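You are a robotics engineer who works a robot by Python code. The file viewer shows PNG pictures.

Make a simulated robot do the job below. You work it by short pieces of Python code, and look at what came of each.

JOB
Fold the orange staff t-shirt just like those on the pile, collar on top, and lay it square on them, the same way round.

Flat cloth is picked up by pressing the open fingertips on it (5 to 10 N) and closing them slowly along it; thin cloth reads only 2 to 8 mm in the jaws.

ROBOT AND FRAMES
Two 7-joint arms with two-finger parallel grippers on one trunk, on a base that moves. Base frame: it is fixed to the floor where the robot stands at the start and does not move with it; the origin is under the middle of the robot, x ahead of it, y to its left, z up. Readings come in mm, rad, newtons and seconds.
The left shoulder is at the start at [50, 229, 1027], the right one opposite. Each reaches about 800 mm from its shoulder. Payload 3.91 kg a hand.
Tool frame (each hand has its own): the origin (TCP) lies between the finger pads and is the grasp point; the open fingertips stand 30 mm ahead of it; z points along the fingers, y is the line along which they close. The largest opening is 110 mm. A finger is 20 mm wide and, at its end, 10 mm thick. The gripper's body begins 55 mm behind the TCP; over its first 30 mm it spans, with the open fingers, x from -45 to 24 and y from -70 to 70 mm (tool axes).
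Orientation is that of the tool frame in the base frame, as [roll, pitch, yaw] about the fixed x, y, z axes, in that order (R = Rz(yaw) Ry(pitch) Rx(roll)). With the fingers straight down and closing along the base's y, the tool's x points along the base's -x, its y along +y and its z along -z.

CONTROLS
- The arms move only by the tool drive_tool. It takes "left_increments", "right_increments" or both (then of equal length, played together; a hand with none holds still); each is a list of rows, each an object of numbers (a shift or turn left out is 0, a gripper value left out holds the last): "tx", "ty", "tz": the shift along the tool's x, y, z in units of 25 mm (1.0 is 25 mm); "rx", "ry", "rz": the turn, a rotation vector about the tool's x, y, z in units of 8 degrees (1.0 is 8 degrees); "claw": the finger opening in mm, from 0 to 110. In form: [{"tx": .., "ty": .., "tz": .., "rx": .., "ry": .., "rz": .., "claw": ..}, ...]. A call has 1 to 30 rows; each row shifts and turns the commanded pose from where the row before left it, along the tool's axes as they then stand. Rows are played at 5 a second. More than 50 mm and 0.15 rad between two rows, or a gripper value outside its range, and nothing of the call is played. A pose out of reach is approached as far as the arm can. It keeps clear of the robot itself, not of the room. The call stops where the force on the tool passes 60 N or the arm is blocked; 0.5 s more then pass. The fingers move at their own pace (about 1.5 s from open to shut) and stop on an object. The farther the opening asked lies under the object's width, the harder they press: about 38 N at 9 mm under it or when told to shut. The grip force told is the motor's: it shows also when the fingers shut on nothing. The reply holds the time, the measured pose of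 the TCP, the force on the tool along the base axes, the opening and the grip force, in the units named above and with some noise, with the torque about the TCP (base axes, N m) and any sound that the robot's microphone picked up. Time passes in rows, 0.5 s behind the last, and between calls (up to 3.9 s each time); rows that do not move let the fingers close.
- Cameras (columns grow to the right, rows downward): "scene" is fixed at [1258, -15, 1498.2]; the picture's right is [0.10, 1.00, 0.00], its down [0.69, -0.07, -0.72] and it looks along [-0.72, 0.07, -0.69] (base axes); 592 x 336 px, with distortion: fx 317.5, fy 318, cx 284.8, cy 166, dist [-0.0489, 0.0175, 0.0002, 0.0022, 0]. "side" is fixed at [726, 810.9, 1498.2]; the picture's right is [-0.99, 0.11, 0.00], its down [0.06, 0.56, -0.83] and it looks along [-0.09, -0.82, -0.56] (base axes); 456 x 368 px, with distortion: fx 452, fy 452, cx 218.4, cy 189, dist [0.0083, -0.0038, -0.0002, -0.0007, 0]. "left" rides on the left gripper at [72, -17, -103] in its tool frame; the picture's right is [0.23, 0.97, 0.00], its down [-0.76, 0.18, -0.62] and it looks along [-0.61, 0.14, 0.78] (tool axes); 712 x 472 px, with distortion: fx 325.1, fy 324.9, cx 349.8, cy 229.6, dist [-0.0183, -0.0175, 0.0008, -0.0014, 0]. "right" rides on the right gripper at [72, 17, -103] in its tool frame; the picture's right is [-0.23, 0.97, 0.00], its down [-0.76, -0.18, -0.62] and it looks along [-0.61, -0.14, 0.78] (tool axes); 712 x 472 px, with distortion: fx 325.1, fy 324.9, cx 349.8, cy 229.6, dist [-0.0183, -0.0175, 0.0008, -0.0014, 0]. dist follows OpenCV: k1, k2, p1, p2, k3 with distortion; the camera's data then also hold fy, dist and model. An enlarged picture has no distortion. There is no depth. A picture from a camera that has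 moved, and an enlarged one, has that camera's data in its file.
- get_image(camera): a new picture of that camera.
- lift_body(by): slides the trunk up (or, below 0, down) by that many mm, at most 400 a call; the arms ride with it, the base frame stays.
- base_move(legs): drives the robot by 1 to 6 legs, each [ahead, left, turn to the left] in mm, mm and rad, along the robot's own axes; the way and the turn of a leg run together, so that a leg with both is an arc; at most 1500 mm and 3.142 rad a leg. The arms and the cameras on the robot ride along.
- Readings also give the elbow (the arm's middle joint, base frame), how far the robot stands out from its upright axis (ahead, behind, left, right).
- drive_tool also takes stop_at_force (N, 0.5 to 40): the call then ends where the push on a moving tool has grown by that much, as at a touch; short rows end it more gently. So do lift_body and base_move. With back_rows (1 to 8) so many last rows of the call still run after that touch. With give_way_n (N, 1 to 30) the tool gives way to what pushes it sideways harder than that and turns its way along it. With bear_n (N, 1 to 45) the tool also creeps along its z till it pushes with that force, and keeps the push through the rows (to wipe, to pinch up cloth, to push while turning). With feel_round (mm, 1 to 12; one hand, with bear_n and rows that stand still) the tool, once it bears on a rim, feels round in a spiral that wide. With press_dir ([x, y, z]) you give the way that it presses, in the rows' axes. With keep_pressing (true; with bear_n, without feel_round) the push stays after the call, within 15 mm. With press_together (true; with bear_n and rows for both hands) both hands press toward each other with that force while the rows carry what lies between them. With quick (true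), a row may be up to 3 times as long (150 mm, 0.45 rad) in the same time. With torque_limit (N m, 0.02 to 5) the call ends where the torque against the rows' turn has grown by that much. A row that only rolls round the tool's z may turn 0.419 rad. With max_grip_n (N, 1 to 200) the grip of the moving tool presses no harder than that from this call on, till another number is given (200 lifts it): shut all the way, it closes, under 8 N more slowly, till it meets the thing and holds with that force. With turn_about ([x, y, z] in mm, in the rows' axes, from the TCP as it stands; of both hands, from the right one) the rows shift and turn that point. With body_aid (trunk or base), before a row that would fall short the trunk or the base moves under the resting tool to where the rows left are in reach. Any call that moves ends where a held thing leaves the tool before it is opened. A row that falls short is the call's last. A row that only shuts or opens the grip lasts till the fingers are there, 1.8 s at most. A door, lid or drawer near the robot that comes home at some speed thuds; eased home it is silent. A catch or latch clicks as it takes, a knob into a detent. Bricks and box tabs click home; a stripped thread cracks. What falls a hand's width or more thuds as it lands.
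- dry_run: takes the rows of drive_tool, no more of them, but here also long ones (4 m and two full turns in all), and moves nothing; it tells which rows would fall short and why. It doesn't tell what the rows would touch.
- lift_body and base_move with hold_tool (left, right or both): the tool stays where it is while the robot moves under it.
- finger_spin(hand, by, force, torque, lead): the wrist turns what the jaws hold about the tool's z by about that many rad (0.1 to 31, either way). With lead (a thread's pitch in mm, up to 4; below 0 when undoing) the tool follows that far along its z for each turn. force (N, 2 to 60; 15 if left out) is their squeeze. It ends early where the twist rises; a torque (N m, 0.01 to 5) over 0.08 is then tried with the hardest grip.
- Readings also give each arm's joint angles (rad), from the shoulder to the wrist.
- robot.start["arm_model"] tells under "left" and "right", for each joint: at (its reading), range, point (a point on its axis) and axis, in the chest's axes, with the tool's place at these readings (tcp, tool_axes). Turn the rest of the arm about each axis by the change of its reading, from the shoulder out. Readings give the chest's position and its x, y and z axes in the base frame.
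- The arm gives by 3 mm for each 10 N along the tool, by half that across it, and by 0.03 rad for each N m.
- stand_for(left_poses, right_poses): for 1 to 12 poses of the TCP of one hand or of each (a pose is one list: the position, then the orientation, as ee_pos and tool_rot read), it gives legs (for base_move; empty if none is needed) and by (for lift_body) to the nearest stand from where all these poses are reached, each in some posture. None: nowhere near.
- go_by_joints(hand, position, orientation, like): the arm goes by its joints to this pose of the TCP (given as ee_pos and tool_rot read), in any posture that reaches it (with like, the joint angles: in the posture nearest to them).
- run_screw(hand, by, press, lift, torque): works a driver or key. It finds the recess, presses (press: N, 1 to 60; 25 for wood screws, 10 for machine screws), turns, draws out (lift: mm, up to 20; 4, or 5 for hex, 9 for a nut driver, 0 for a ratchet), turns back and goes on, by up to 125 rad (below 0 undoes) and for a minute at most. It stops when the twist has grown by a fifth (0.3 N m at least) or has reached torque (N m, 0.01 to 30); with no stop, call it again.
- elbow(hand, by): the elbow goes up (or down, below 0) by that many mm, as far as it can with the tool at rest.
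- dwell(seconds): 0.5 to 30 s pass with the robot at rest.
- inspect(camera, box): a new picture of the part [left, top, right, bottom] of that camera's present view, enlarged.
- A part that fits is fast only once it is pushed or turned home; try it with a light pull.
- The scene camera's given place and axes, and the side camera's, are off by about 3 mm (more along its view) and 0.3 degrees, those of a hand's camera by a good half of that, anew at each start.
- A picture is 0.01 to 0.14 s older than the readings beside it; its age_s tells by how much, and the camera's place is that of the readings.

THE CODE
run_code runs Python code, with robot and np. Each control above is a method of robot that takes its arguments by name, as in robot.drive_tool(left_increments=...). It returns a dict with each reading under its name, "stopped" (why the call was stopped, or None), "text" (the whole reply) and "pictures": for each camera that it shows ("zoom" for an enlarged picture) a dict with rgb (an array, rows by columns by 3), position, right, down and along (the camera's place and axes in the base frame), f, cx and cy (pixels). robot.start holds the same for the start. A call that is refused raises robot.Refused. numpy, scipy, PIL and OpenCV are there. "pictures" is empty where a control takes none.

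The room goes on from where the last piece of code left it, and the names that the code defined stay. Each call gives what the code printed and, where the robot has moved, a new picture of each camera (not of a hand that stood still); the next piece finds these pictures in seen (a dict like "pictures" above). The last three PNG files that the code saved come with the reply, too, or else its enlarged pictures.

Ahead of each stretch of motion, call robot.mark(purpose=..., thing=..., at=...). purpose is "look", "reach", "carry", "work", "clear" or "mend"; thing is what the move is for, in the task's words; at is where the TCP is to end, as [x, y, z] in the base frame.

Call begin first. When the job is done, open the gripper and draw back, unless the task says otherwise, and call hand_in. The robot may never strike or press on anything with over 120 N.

Request:
begin()

```text
The code runs in /workdir/runs/start0.
time_s: 0.0
left_ee_pos: [353.8, 216.7, 1109.0]
left_tool_rot: [3.141, 0.007, 3.138]
left_contact_force: [0.0, 0.0, 0.0]
left_moment: [0.0, 0.0, 0.0]
left_width: 109.9
left_grip_force: 0.0
left_joint angles: [-0.403, 2.374, 0.995, 1.817, 2.382, -1.719, 0.864]
left_elbow: [151.9, 432.0, 1238.9]
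right_ee_pos: [278.7, -79.3, 1108.4]
right_tool_rot: [3.131, 0.004, 3.142]
right_contact_force: [0.0, 0.0, 0.0]
right_moment: [0.0, 0.0, 0.0]
right_width: 109.9
right_grip_force: 0.1
right_joint angles: [2.438, 0.541, -1.567, 1.916, -0.712, 1.712, -1.695]
right_elbow: [228.0, -370.9, 1238.1]
trunk travel left (down, up): [-247.0, 256.0]
robot x, y, heading: [1.4, -2.2, -0.001]
stands out: [400.0, 300.0, 510.0, 420.0]
chest position: [-0.1, -0.2, 1027.4]
chest axes: [[1.0, 0.0, 0.0], [0.0, 1.0, 0.0], [0.0, 0.0, 1.0]]
at 0 s; pictures: scene, right, left, side
```

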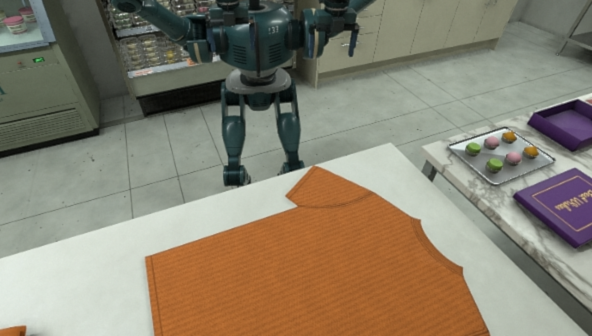

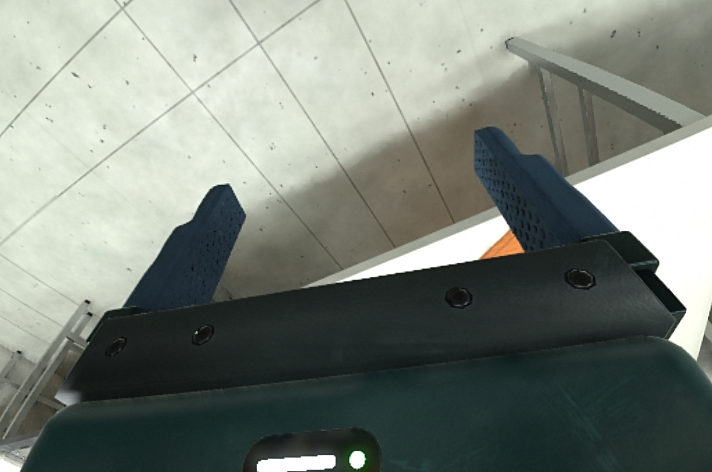

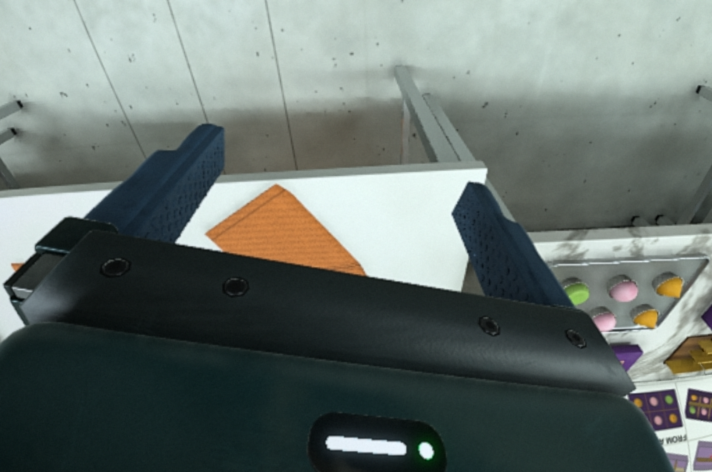

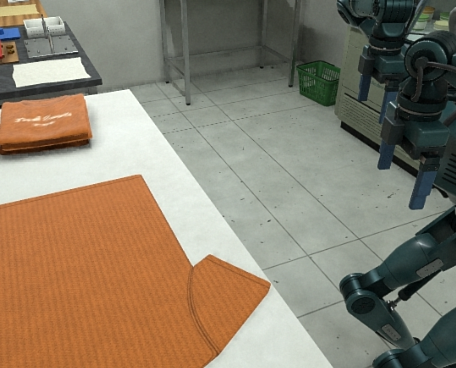

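```python
import cv2, json
from PIL import Image
print(robot.start.keys())
print(robot.start['arm_model'])
for k,v in robot.start['pictures'].items():
    print(k,{a:b for a,b in v.items() if a!='rgb'})
r=robot.inspect(camera='side',box=[0,70,130,175])
print(r['text'])
print({a:b for a,b in r['pictures']['zoom'].items() if a!='rgb'})
Image.fromarray(r['pictures']['zoom']['rgb']).save('a.png')
Image.fromarray(robot.start['pictures']['scene']['rgb']).resize((1184,672),Image.LANCZOS).save('b.png')
Image.fromarray(robot.start['pictures']['side']['rgb']).resize((912,736),Image.LANCZOS).save('c.png')
```

```text
dict_keys(['stopped', 'text', 'time_s', 'left_ee_pos', 'left_tool_rot', 'left_contact_force', 'left_moment', 'left_width', 'left_grip_force', 'left_joint angles', 'left_elbow', 'right_ee_pos', 'right_tool_rot', 'right_contact_force', 'right_moment', 'right_width', 'right_grip_force', 'right_joint angles', 'right_elbow', 'trunk travel left (down, up)', 'robot x, y, heading', 'stands out', 'chest position', 'chest axes', 'pictures', 'arm_model'])
{'left': {'at': [-0.40282, 2.37278, 0.99519, 1.81654, 2.38185, -1.71915, 0.86324], 'range': [[-1.15192, 2.96706], [-0.40143, 2.56563], [-2.56563, 2.56563], [0.03491, 2.51327], [-2.86234, 2.86234], [-2.00713, 2.00713], [-3.00197, 3.00197]], 'point': [[50.0, 164.6, 0.0], [50.0, 229.0, 0.0], [76.2, 293.7, 61.5], [151.9, 432.5, 211.5], [222.3, 370.6, 240.5], [352.6, 216.8, 271.6], [353.0, 216.8, 216.6]], 'axis': [[0.0, -1.0, 0.0], [0.92, 0.0, -0.392], [-0.2818, -0.6952, -0.6613], [0.6233, 0.3913, -0.677], [-0.6389, 0.754, -0.1525], [-0.7624, -0.6471, -0.0051], [-0.0069, 0.0003, 1.0]], 'slides': [False, False, False, False, False, False, False], 'tcp': [353.9, 216.8, 81.6], 'tool_axes': [[-1.0, 0.0038, -0.0069], [0.0038, 1.0, -0.0002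], [0.0069, -0.0003, -1.0]]}, 'right': {'at': [2.43892, 0.5407, -1.56713, 1.91585, -0.71262, 1.71199, -1.69541], 'range': [[-1.15192, 2.96706], [-0.40143, 2.56563], [-2.56563, 2.56563], [0.03491, 2.51327], [-2.86234, 2.86234], [-2.00713, 2.00713], [-3.00197, 3.00197]], 'point': [[50.0, -164.6, 0.0], [50.0, -229.0, 0.0], [101.5, -276.9, 60.8], [228.4, -371.4, 210.7], [252.8, -281.1, 240.2], [277.9, -81.0, 270.9], [278.1, -80.5, 215.9]], 'axis': [[0.0, -1.0, 0.0], [0.7631, 0.0, -0.6463], [0.5541, -0.5147, 0.6543], [-0.7644, -0.0032, 0.6448], [0.1229, 0.9809, 0.1506], [-0.9922, 0.1247, -0.002], [0.0032, 0.0097, -0.9999]], 'slides': [False, False, False, False, False, False, False], 'tcp': [278.5, -79.2, 80.9], 'tool_axes': [[-1.0, 0.0004, -0.0032], [0.0004, 1.0, 0.0097], [0.0032, 0.0097, -0.9999]]}}
scene {'position': array([1258. ,  -15. , 1498.2]), 'right': array([0.0991, 0.9951, 0.    ]), 'down': array([ 0.6914, -0.0689, -0.7192]), 'along': array([-0.7157,  0.0713, -0.6948]), 'f': 317.5, 'cx': 284.8, 'cy': 166.0, 'fy': 318.0, 'dist': array([-0.0489,  0.0175,  0.0002,  0.0022,  0.    ]), 'model': 'radial', 'age_s': 0.073}
right {'position': array([ 205.9,  -63.3, 1212. ]), 'right': array([0.227 , 0.9738, 0.0107]), 'down': array([ 0.7589, -0.1838,  0.6247]), 'along': array([ 0.6104, -0.1336, -0.7807]), 'f': 325.1, 'cx': 349.8, 'cy': 229.6, 'fy': 324.9, 'dist': array([-0.0183, -0.0175,  0.0008, -0.0014,  0.    ]), 'model': 'radial', 'age_s': 0.022}
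left {'position': array([ 280.8,  199.7, 1211.2]), 'right': array([-0.224 ,  0.9746, -0.0015]), 'down': array([0.7572, 0.1751, 0.6293]), 'along': array([ 0.6136,  0.1398, -0.7771]), 'f': 325.1, 'cx': 349.8, 'cy': 229.6, 'fy': 324.9, 'dist': array([-0.0183, -0.0175,  0.0008, -0.0014,  0.    ]), 'model': 'radial', 'age_s': 0.036}
side {'position': array([ 726. ,  810.9, 1498.2]), 'right': array([-0.9936,  0.1126,  0.    ]), 'down': array([ 0.0631,  0.5565, -0.8285]), 'along': array([-0.0933, -0.8232, -0.5601]), 'f': 452.0, 'cx': 218.4, 'cy': 189.0, 'fy': 452.0, 'dist': array([ 0.0083, -0.0038, -0.0002, -0.0007,  0.    ]), 'model': 'radial', 'age_s': 0.101}
3.52 times; it has an f, cx and cy of its own
{'position': array([ 726. ,  810.9, 1498.2]), 'right': array([-0.9936,  0.1126,  0.    ]), 'down': array([ 0.0631,  0.5565, -0.8285]), 'along': array([-0.0933, -0.8232, -0.5601]), 'f': 1591.0, 'cx': 766.4, 'cy': 419.8, 'age_s': 0.101}
at 0 s; pictures: a.png, b.png, c.png
```

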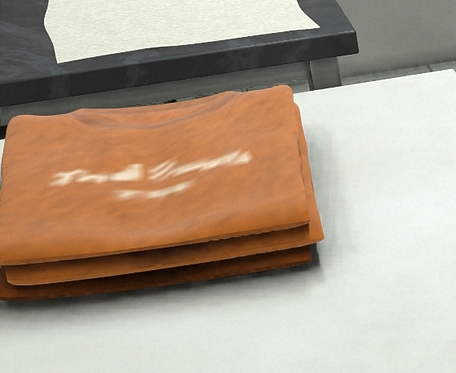

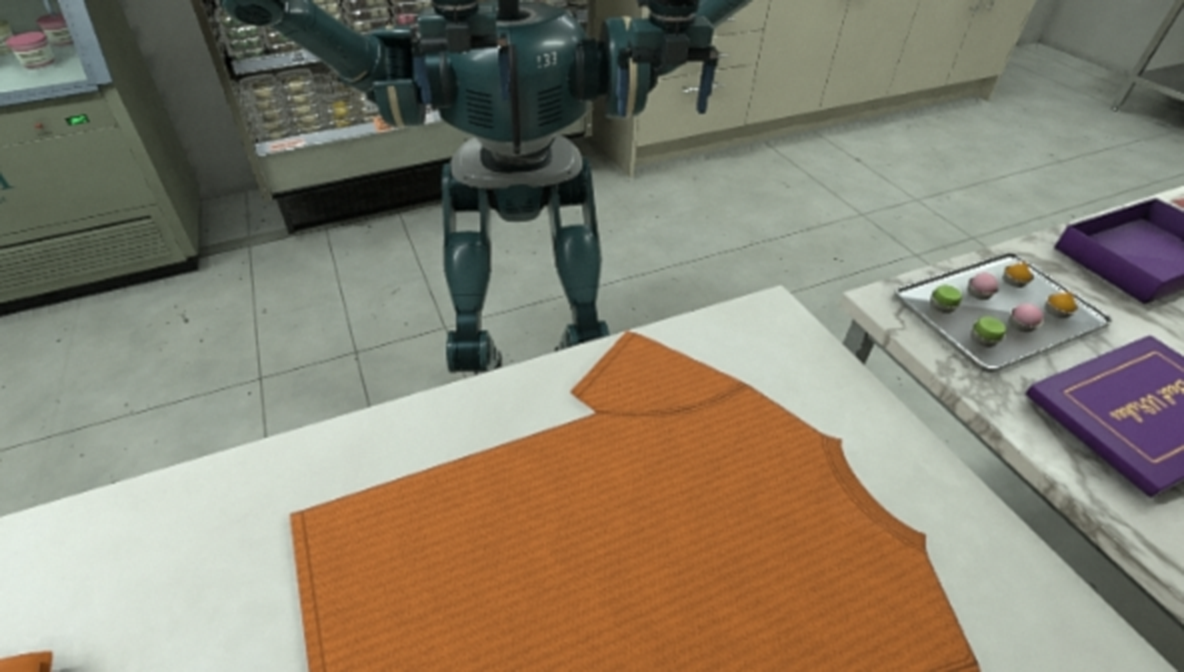

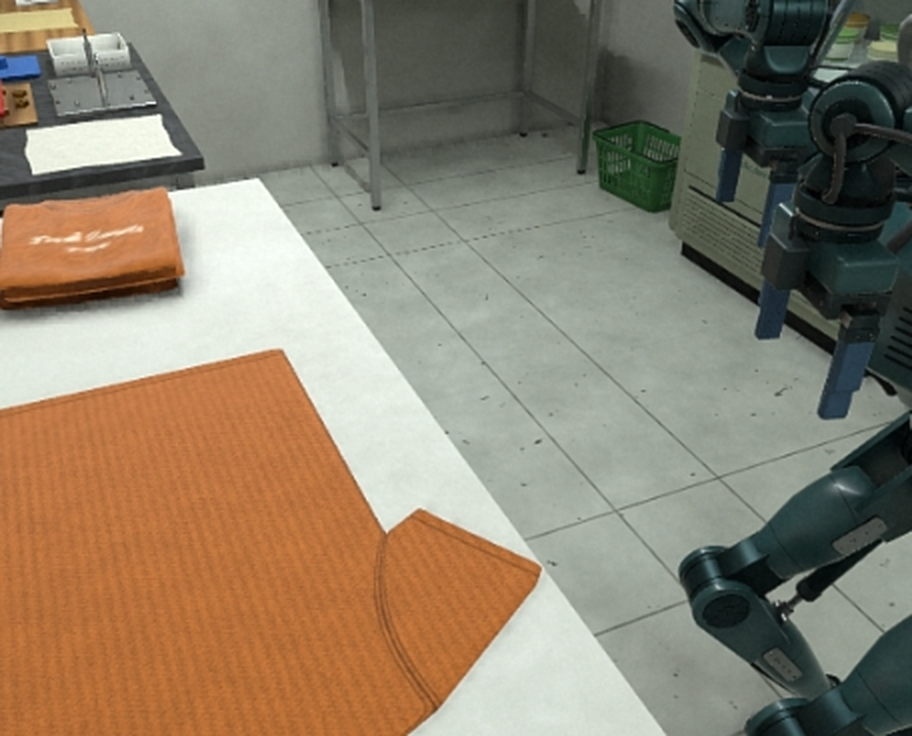

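```python
def K_of(p):
    return np.array([[p['f'],0,p['cx']],[0,p.get('fy',p['f']),p['cy']],[0,0,1.]])
def R_of(p): return np.array([p['right'],p['down'],p['along']],float)
def D_of(p): return np.array(p.get('dist',np.zeros(5)),float)
def ray(p,u,v):
    n=cv2.undistortPoints(np.array([[[u,v]]],float),K_of(p),D_of(p))[0,0]
    d=R_of(p).T@np.array([n[0],n[1],1.]); return np.array(p['position'],float),d/np.linalg.norm(d)
def onz(p,u,v,z):
    o,d=ray(p,u,v); return o+d*(z-o[2])/d[2]
def proj(p,P):
    P=np.atleast_2d(np.array(P,float)); c=(P-p['position'])@R_of(p).T
    x=c[:,0]/c[:,2]; y=c[:,1]/c[:,2]; k1,k2,p1,p2,k3=D_of(p); r2=x*x+y*y
    f=1+k1*r2+k2*r2*r2+k3*r2**3
    xd=x*f+2*p1*x*y+p2*(r2+2*x*x); yd=y*f+p1*(r2+2*y*y)+2*p2*x*y
    K=K_of(p); uv=np.stack([K[0,0]*xd+K[0,2],K[1,1]*yd+K[1,2]],1)
    uv[(c[:,2]<=0)|(r2>2.5)]=-1e4
    return uv
def tri(*obs):
    A=np.zeros((3,3));b=np.zeros(3);rs=[]
    for p,u,v in obs:
        o,d=ray(p,u,v);M=np.eye(3)-np.outer(d,d);A+=M;b+=M@o;rs.append((o,M))
    X=np.linalg.solve(A,b);return X,[round(float(np.linalg.norm(M@(X-o))),1) for o,M in rs]
S=robot.start['pictures']
print('sleeve tip',tri((S['scene'],315.5,166),(S['side'],270,285),(S['left'],277,183)))
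print('sleeve low',tri((S['scene'],285.5,195.5),(S['side'],209.5,254.5),(S['left'],205,234)))
print('armpit',tri((S['scene'],297,206),(S['side'],193,266.5)))
print('hem',tri((S['scene'],145.5,256.5),(S['side'],141,174.5)))
print('table corner',tri((S['scene'],390,143),(S['left'],487,168)))
def ortho(p,z,x0,x1,y0,y1,s=1.0,grid=100):
    # picture: up = +x, left = +y
    xs=np.arange(x1,x0,-1/s);ys=np.arange(y1,y0,-1/s)
    Y,X=np.meshgrid(ys,xs);uv=proj(p,np.stack([X.ravel(),Y.ravel(),np.full(X.size,z)],1)).reshape(*X.shape,2).astype(np.float32)
    im=cv2.remap(np.ascontiguousarray(p['rgb']),uv[...,0],uv[...,1],cv2.INTER_CUBIC)
    if grid:
        for x in np.arange(np.ceil(x0/grid)*grid,x1,grid):
            r=int((x1-x)*s);cv2.line(im,(0,r),(im.shape[1],r),(0,160,255),1);cv2.putText(im,str(int(x)),(2,r-2),0,0.4,(0,0,255),1)
        for y in np.arange(np.ceil(y0/grid)*grid,y1,grid):
            c=int((y1-y)*s);cv2.line(im,(c,0),(c,im.shape[0]),(0,160,255),1);cv2.putText(im,str(int(y)),(c+2,12),0,0.4,(0,0,255),1)
    return im
```

```text
sleeve tip (array([544.13937373, 152.3479132 , 797.99808795]), [2.3, 2.0, 2.2])
sleeve low (array([662.08587717,  46.28526705, 802.86071445]), [0.9, 3.1, 3.1])
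armpit (array([699.00554749,  75.43277923, 795.1517966 ]), [0.4, 0.4])
hem (array([ 823.75729084, -318.91267342,  797.96734921]), [0.5, 0.5])
table corner (array([453.08011601, 435.96346302, 794.74929915]), [4.5, 4.5])
at 0 s; pictures: none, as the robot has not moved
```

```python
ZT=797
a=ortho(S['scene'],ZT,300,1500,-1000,600,0.7);b=ortho(S['side'],ZT,300,1500,-1000,600,0.7)
Image.fromarray(a).save('a.png');Image.fromarray(b).save('b.png')
c=ortho(S['left'],ZT,300,1500,-1000,600,0.7);Image.fromarray(c).save('c.png')
```

```text
at 0 s; pictures: a.png, b.png, c.png
```

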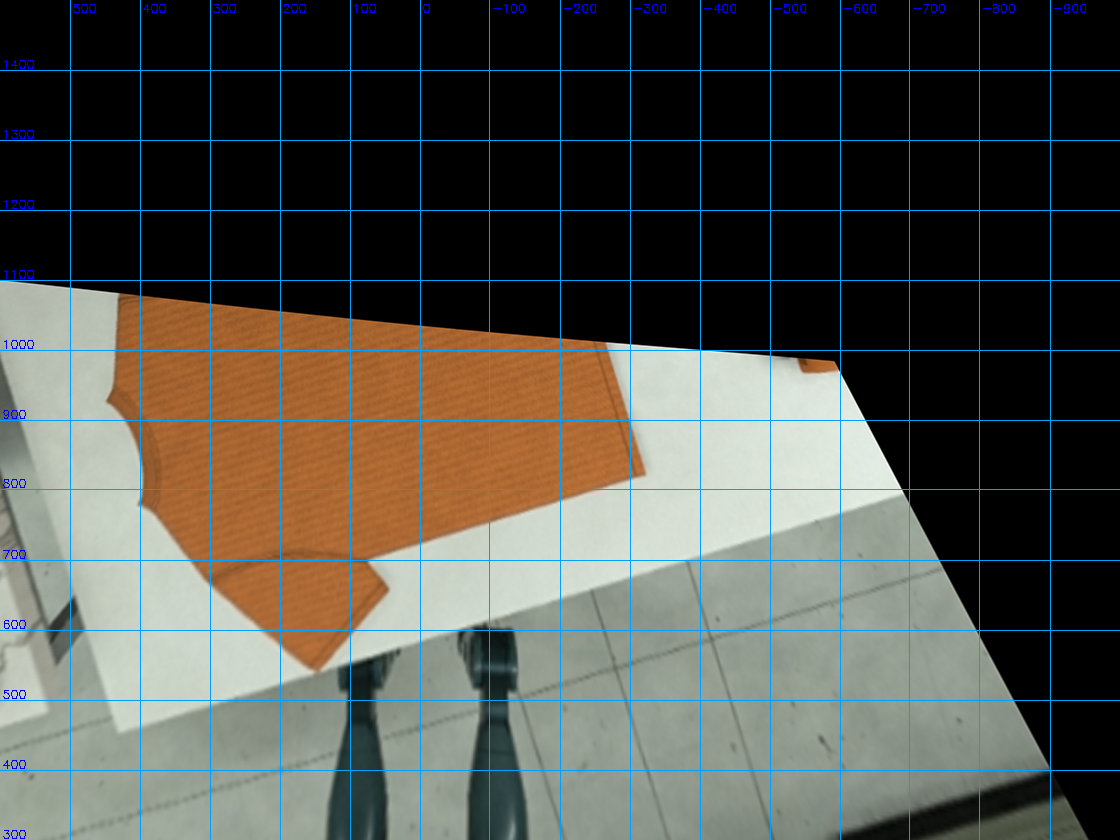

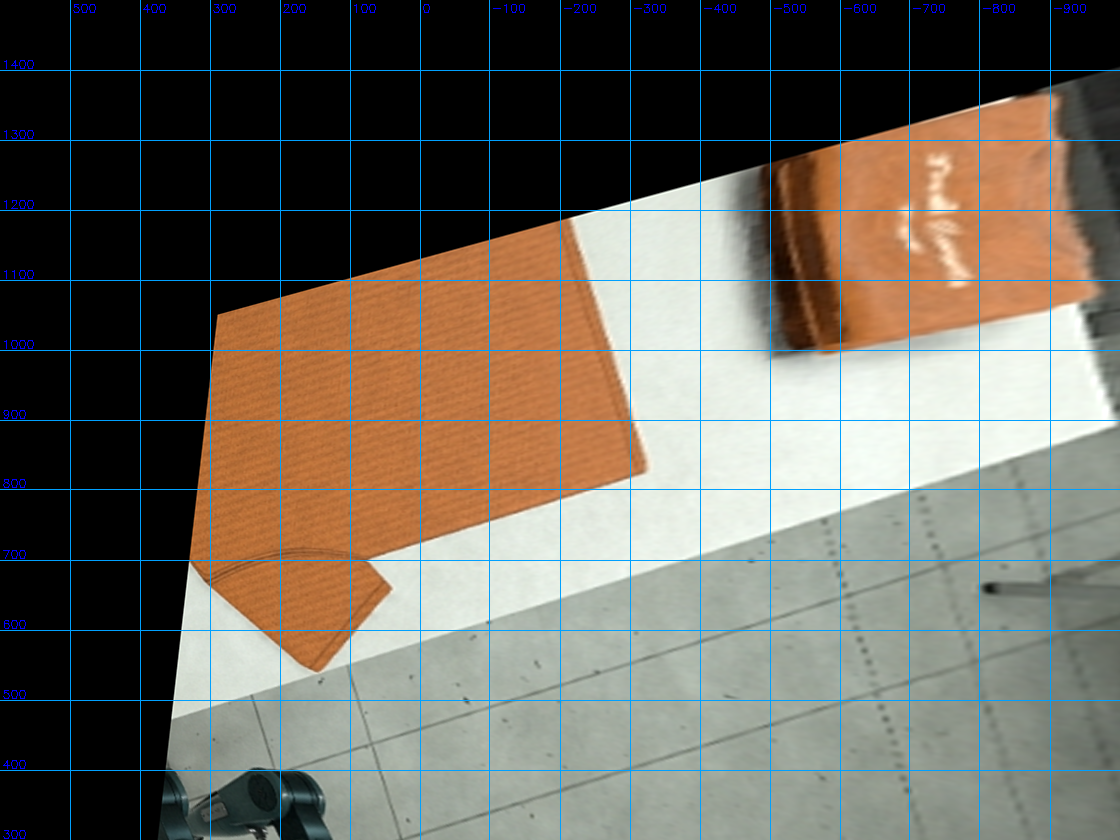

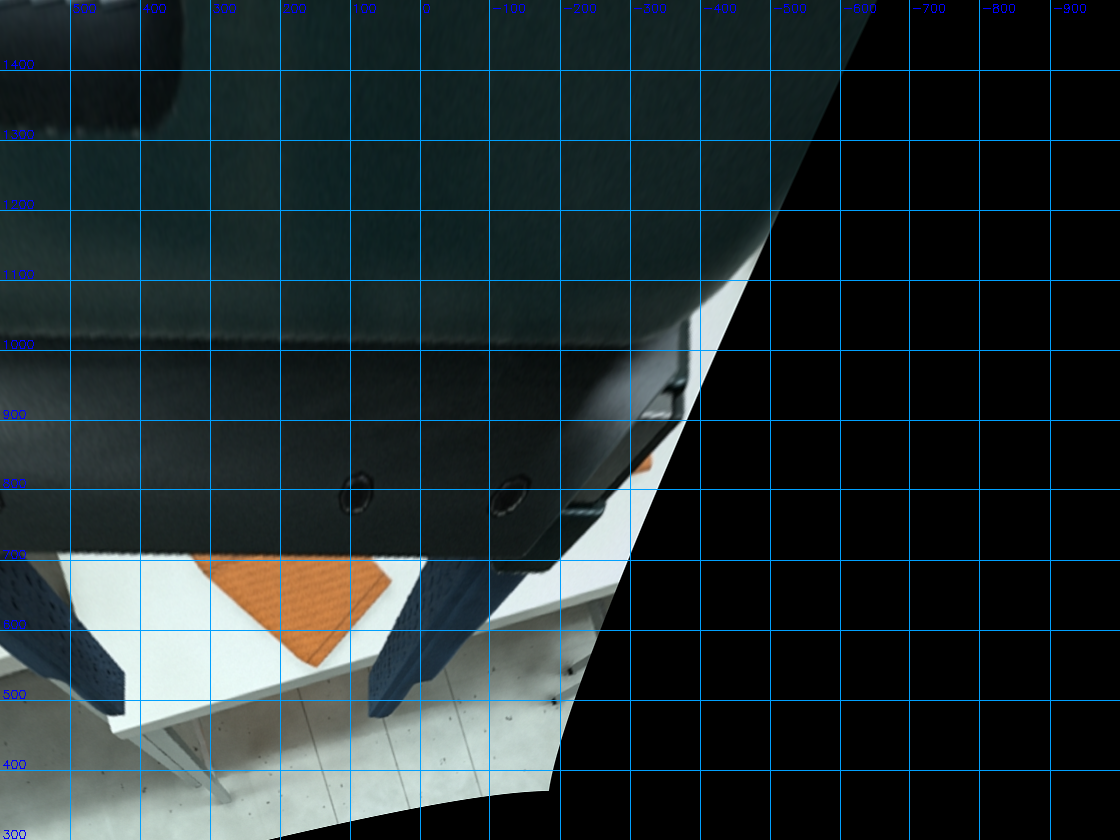

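```python
TH=np.radians(17.0)
EU=np.array([np.cos(TH),np.sin(TH),0]);EV=np.array([-np.sin(TH),np.cos(TH),0]);EZ=np.array([0,0,1.])
def W(u,v,z): return u*EU+v*EV+z*EZ
def T(P): P=np.array(P,float);return np.array([P@EU,P@EV,P[2]])
def orthoT(p,z,u0,u1,v0,v1,s=1.0,grid=100):
    us=np.arange(u1,u0,-1/s);vs=np.arange(v1,v0,-1/s)
    V,U=np.meshgrid(vs,us);P=U.reshape(-1,1)*EU+V.reshape(-1,1)*EV+z*EZ
    uv=proj(p,P).reshape(*U.shape,2).astype(np.float32)
    im=cv2.remap(np.ascontiguousarray(p['rgb']),uv[...,0],uv[...,1],cv2.INTER_CUBIC)
    if grid: im=gridT(im,u0,u1,v0,v1,s,grid)
    return im
def gridT(im,u0,u1,v0,v1,s,grid):
    o=im.copy()
    for x in np.arange(np.ceil(u0/grid)*grid,u1,grid):
        r=int(round((u1-x)*s));cv2.line(o,(0,r),(im.shape[1],r),(0,160,255),1)
    for y in np.arange(np.ceil(v0/grid)*grid,v1,grid):
        c=int(round((v1-y)*s));cv2.line(o,(c,0),(c,im.shape[0]),(0,160,255),1)
    im=cv2.addWeighted(im,0.55,o,0.45,0)
    for x in np.arange(np.ceil(u0/grid)*grid,u1,grid):
        r=int(round((u1-x)*s));cv2.putText(im,str(int(x)),(2,r-2),0,0.4,(0,0,255),1)
    for y in np.arange(np.ceil(v0/grid)*grid,v1,grid):
        c=int(round((v1-y)*s));cv2.putText(im,str(int(y)),(c+2,12),0,0.4,(0,0,255),1)
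    return im
def save(n,im): Image.fromarray(im).save(n)
save('a.png',orthoT(S['scene'],ZT,500,1400,-1300,400,0.7));save('b.png',orthoT(S['side'],ZT,500,1400,-1300,400,0.7))
r=robot.inspect(camera='side',box=[0,85,100,165]);ZP=r['pictures']['zoom'];save('c.png',cv2.resize(ZP['rgb'],None,fx=2,fy=2,interpolation=cv2.INTER_CUBIC))
for n,(u,v) in dict(tip=(315.5,166),low=(285.5,195.5),pit=(297,206),hem=(145.5,256.5),sh=(375,192.5),n1=(420,219),n2=(462.5,267.5),corner=(390,143)).items():
    print(n,T(onz(S['scene'],u,v,ZT)).round())
```

```text
tip [567. -12. 797.]
low [ 643. -148.  797.]
pit [ 691. -133.  797.]
hem [ 693. -546.  797.]
sh [734.  99. 797.]
n1 [863. 158. 797.]
n2 [1019.  157.  797.]
corner [564. 277. 797.]
at 0 s; pictures: a.png, b.png, c.png
```

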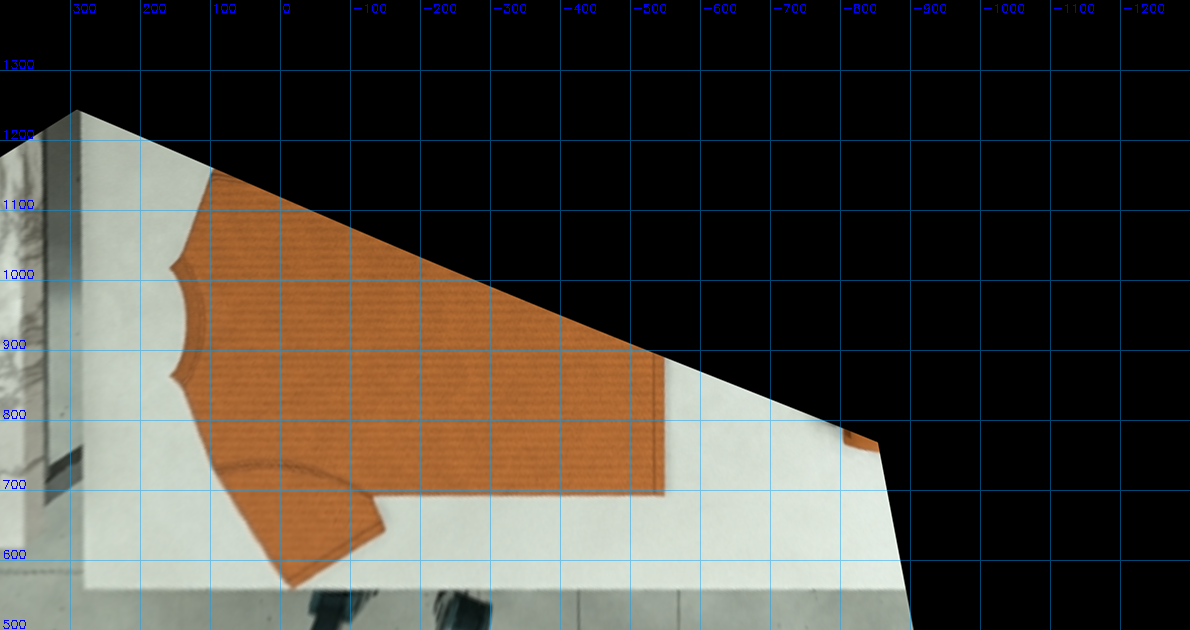

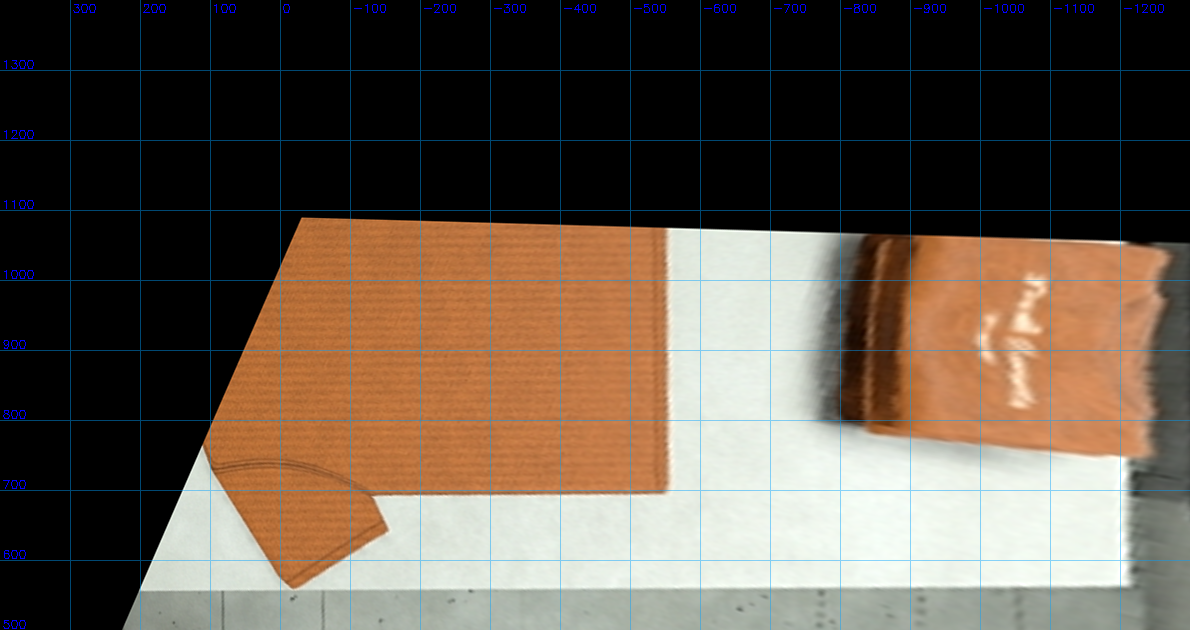

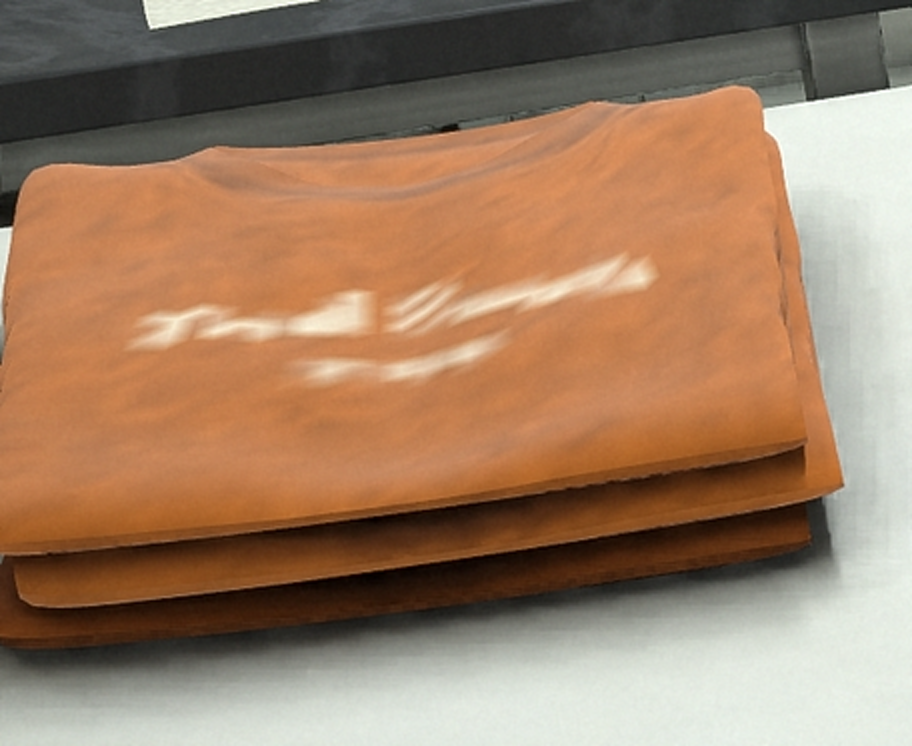

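```python
r=robot.inspect(camera='scene',box=[170,0,390,200]);Z1=r['pictures']['zoom'];save('a.png',cv2.resize(Z1['rgb'],None,fx=2,fy=2,interpolation=cv2.INTER_CUBIC))
r=robot.inspect(camera='side',box=[300,150,456,368]);Z2=r['pictures']['zoom'];save('b.png',cv2.resize(Z2['rgb'],None,fx=2,fy=2,interpolation=cv2.INTER_CUBIC))
r=robot.inspect(camera='scene',box=[0,290,70,336]);Z3=r['pictures']['zoom'];save('c.png',Z3['rgb'])
print(Z1['rgb'].shape,Z2['rgb'].shape,Z3['rgb'].shape)
print(tri((S['scene'],234,172),(S['side'],352,284)))
print(tri((S['scene'],293,167),(S['side'],385,362)))
```

```text
(335, 592, 3) (373, 456, 3) (335, 592, 3)
(array([ 194.0633209 , -148.0359077 ,  450.80565856]), [1.2, 1.2])
(array([204.55414016, 131.36879077, 458.28504796]), [5.6, 5.6])
at 0 s; pictures: a.png, b.png, c.png
```

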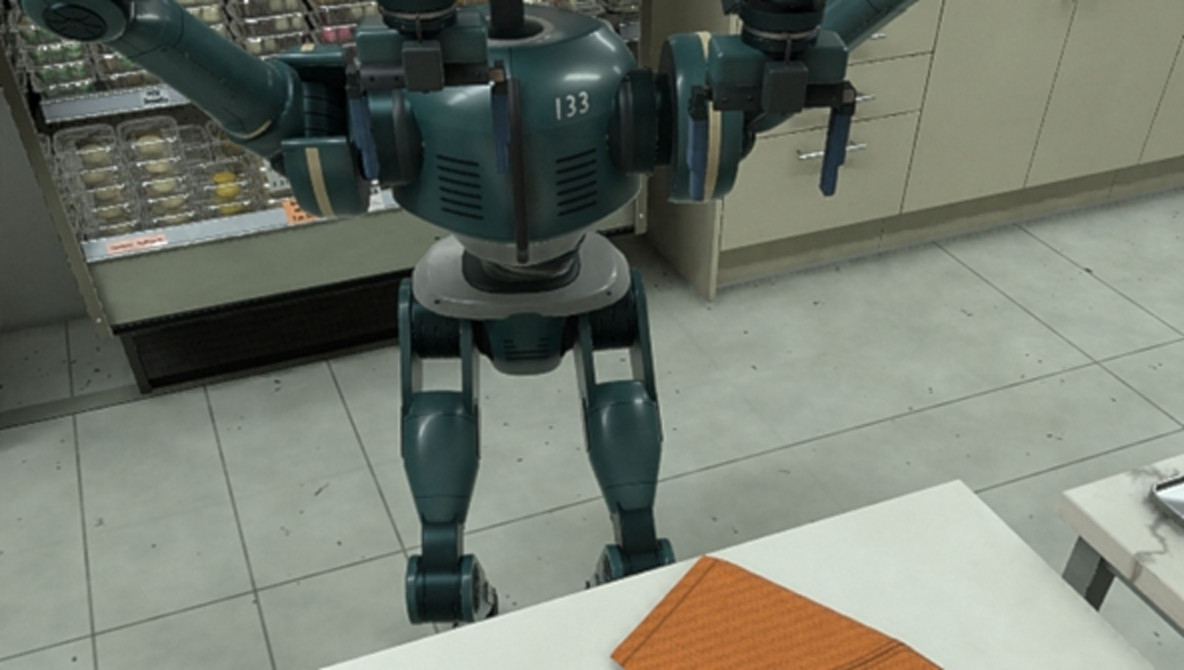

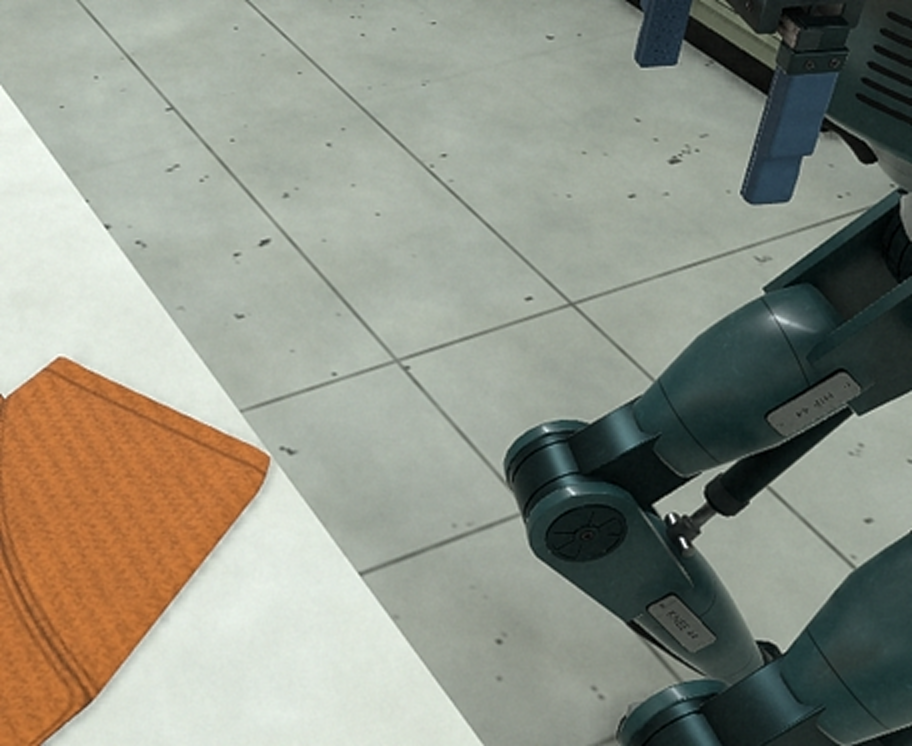

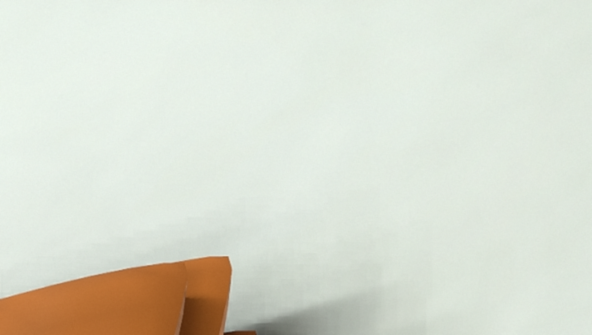

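```python
from scipy.spatial.transform import Rotation as Rot
def Rdown(yaw_deg=0,tilt_deg=0,tilt_dir=0):
    # fingers down, closing along table v when yaw=0; tilt: fingers point toward table direction tilt_dir (deg from +u)
    R0=np.diag([-1.,1,-1])
    R=Rot.from_euler('z',TH+np.radians(yaw_deg)).as_matrix()@R0
    d=np.cos(np.radians(tilt_dir))*EU+np.sin(np.radians(tilt_dir))*EV
    ax=np.cross(d,EZ)
    return Rot.from_rotvec(ax*np.radians(tilt_deg)).as_matrix()@R
def pose(P,R): return [float(a) for a in P]+[float(a) for a in Rot.from_matrix(R).as_euler('xyz')]
print(Rdown(0,30,0))
for u in (900,1000,1050,1100,1180,1280):
  for tilt in (0,35):
    r=robot.stand_for(left_poses=[pose(W(u,0,830),Rdown(0,tilt))],right_poses=[pose(W(u,-500,830),Rdown(0,tilt))])
    print(u,tilt,r['text'])
```

```text
[[-8.28184212e-01 -2.92371705e-01  4.78152378e-01]
 [-2.53201324e-01  9.56304756e-01  1.46185852e-01]
 [-5.00000000e-01  1.18009549e-17 -8.66025404e-01]]
900 0 legs: [[450.0, 0.0, 0.0], [0.0, 0.0, 0.262]]
by: 0.0
900 35 legs: [[375.0, 0.0, 0.0]]
by: 0.0
1000 0 legs: [[450.0, 0.0, 0.0], [0.0, 0.0, 0.262]]
by: 0.0
1000 35 legs: [[450.0, 0.0, 0.0], [0.0, 0.0, 0.262]]
by: 0.0
1050 0 legs: None
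by: None
1050 35 legs: [[450.0, 0.0, 0.0], [0.0, 0.0, 0.262]]
by: 0.0
1100 0 legs: None
by: None
1100 35 legs: [[450.0, 0.0, 0.0], [0.0, 0.0, 0.262]]
by: 0.0
1180 0 legs: None
by: None
1180 35 legs: None
by: None
1280 0 legs: None
by: None
1280 35 legs: None
by: None
at 0 s; pictures: scene, side
```

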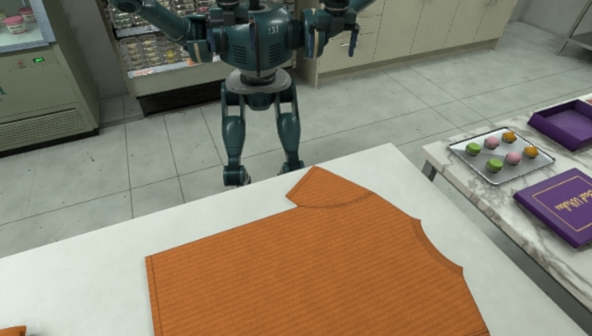

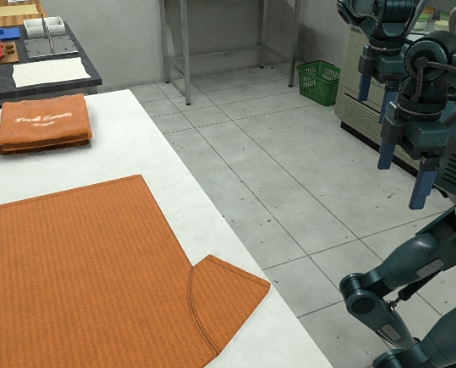

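```python
def legs_to_T(legs):
    x,y,h=0,0,0
    for a,l,t in legs:
        x+=a*np.cos(h)-l*np.sin(h);y+=a*np.sin(h)+l*np.cos(h);h+=t
    return T([x,y,0])[:2].round(),round(np.degrees(h-TH))
for u,v,tilt in [(900,-200,0),(1000,-200,0),(1050,-200,0),(1080,-200,0),(1100,-200,0),(1150,-200,0),(1200,-200,0),(1300,-200,0),(1100,200,0),(1100,-500,0),(1000,-900,0),(1060,-900,0),(1200,-200,35),(1280,0,35),(1280,0,50),(1500,0,0)]:
  for hand in ('left','right'):
    r=robot.stand_for(**{hand+'_poses':[pose(W(u,v,830),Rdown(0,tilt))]})
    print(u,v,tilt,hand,r['legs'],r['by'],legs_to_T(r['legs']) if r['legs'] is not None else None)
```

```text
900 -200 0 left [[375.0, -150.0, 0.0]] 0.0 (array([ 315., -253.]), -17)
900 -200 0 right [[375.0, 75.0, 0.0], [0.0, 0.0, 0.262]] 0.0 (array([381., -38.]), -2)
1000 -200 0 left [[375.0, -75.0, 0.0], [0.0, 0.0, -0.524]] 0.0 (array([ 337., -181.]), -47)
1000 -200 0 right [[375.0, -75.0, 0.0], [0.0, 0.0, 1.047]] 0.0 (array([ 337., -181.]), 43)
1050 -200 0 left [[375.0, -75.0, 0.0], [0.0, 0.0, -1.047]] 0.0 (array([ 337., -181.]), -77)
1050 -200 0 right [[375.0, -75.0, 0.0], [0.0, 0.0, 1.571]] 0.0 (array([ 337., -181.]), 73)
1080 -200 0 left [[450.0, -150.0, 0.0], [0.0, 0.0, -1.047]] -100.0 (array([ 386., -275.]), -77)
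1080 -200 0 right [[375.0, 75.0, 0.0], [0.0, 0.0, 1.571]] -100.0 (array([381., -38.]), 73)
1100 -200 0 left [[450.0, -150.0, 0.0], [0.0, 0.0, -1.047]] -100.0 (array([ 386., -275.]), -77)
1100 -200 0 right [[450.0, -150.0, 0.0], [0.0, 0.0, 1.571]] -100.0 (array([ 386., -275.]), 73)
1150 -200 0 left [[450.0, -150.0, 0.0], [0.0, 0.0, -1.047]] -100.0 (array([ 386., -275.]), -77)
1150 -200 0 right [[450.0, -150.0, 0.0], [0.0, 0.0, 1.571]] -100.0 (array([ 386., -275.]), 73)
1200 -200 0 left None None None
1200 -200 0 right None None None
1300 -200 0 left None None None
1300 -200 0 right None None None
1100 200 0 left [[375.0, 75.0, 0.0], [0.0, 0.0, -1.047]] -100.0 (array([381., -38.]), -77)
1100 200 0 right [[375.0, 75.0, 0.0], [0.0, 0.0, 1.571]] -100.0 (array([381., -38.]), 73)
1100 -500 0 left [[525.0, -375.0, 0.0], [0.0, 0.0, -1.047]] -100.0 (array([ 392., -512.]), -77)
1100 -500 0 right [[450.0, -300.0, 0.0], [0.0, 0.0, 1.571]] 0.0 (array([ 343., -418.]), 73)
1000 -900 0 left [[525.0, -525.0, 0.0], [0.0, 0.0, -1.047]] 0.0 (array([ 349., -656.]), -77)
1000 -900 0 right [[525.0, -525.0, 0.0], [0.0, 0.0, 1.047]] 0.0 (array([ 349., -656.]), 43)
1060 -900 0 left [[600.0, -675.0, 0.0], [0.0, 0.0, -1.047]] -100.0 (array([ 376., -821.]), -77)
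1060 -900 0 right [[525.0, -525.0, 0.0], [0.0, 0.0, 1.047]] 0.0 (array([ 349., -656.]), 43)
1200 -200 35 left [[450.0, -150.0, 0.0], [0.0, 0.0, -1.047]] -100.0 (array([ 386., -275.]), -77)
1200 -200 35 right [[450.0, -150.0, 0.0], [0.0, 0.0, 1.571]] -100.0 (array([ 386., -275.]), 73)
1280 0 35 left [[375.0, 75.0, 0.0], [0.0, 0.0, -1.047]] -100.0 (array([381., -38.]), -77)
1280 0 35 right [[375.0, 75.0, 0.0], [0.0, 0.0, 1.571]] -100.0 (array([381., -38.]), 73)
1280 0 50 left [[375.0, 75.0, 0.0], [0.0, 0.0, -1.047]] -100.0 (array([381., -38.]), -77)
1280 0 50 right [[375.0, 75.0, 0.0], [0.0, 0.0, 1.571]] -100.0 (array([381., -38.]), 73)
1500 0 0 left None None None
1500 0 0 right None None None
at 0 s; pictures: scene, side
```

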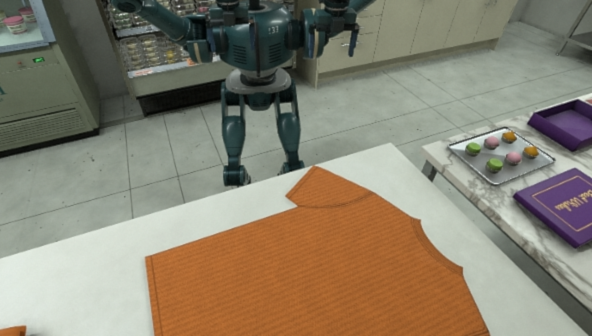

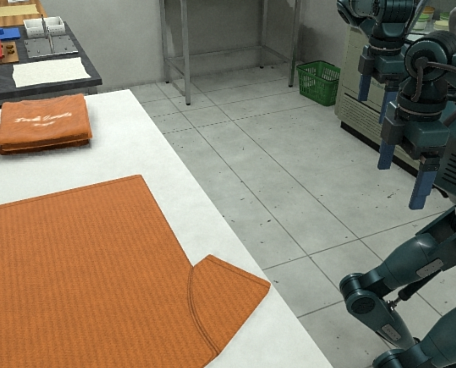

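```python
for n,a,b in [('top',(186,262),(805,440)),('mid',(230,257),(845,488)),('bot',(255,331),(810,545))]:
    X,e=tri((Z3,*a),(ZP,b[0]/2-0.25,b[1]/2-0.25));print(n,T(X).round(1),e)
for z in (825,830,835,840,845):
    print(z,[T(onz(ZP,u/2,v/2,z))[:2].round().tolist() for u,v in [(24,168),(762,88),(805,440),(-14,553),(215,147),(597,102)]])
save('a.png',orthoT(ZP,835,720,1100,-1220,-740,2,50))
r=robot.inspect(camera='side',box=[40,110,110,166]);ZP2=r['pictures']['zoom'];save('b.png',cv2.resize(ZP2['rgb'],None,fx=2,fy=2,interpolation=cv2.INTER_CUBIC))
r=robot.inspect(camera='side',box=[170,240,285,368]);ZS=r['pictures']['zoom'];save('c.png',cv2.resize(ZS['rgb'],None,fx=2,fy=2,interpolation=cv2.INTER_CUBIC))
```

```text
top [ 794.7 -786.   843.5] [1.8, 1.8]
mid [ 784.1 -788.3  821.3] [1.6, 1.6]
bot [ 798.8 -789.5  801.6] [2.1, 2.1]
825 [[1039.0, -1190.0], [751.0, -1157.0], [792.0, -821.0], [1062.0, -846.0], [966.0, -1182.0], [817.0, -1169.0]]
830 [[1038.0, -1177.0], [752.0, -1144.0], [794.0, -811.0], [1061.0, -836.0], [966.0, -1169.0], [817.0, -1156.0]]
835 [[1037.0, -1164.0], [753.0, -1131.0], [795.0, -800.0], [1061.0, -826.0], [966.0, -1156.0], [818.0, -1143.0]]
840 [[1036.0, -1151.0], [755.0, -1118.0], [796.0, -790.0], [1060.0, -815.0], [966.0, -1143.0], [819.0, -1130.0]]
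845 [[1036.0, -1138.0], [756.0, -1105.0], [797.0, -780.0], [1059.0, -805.0], [965.0, -1130.0], [820.0, -1117.0]]
at 0 s; pictures: a.png, b.png, c.png
```

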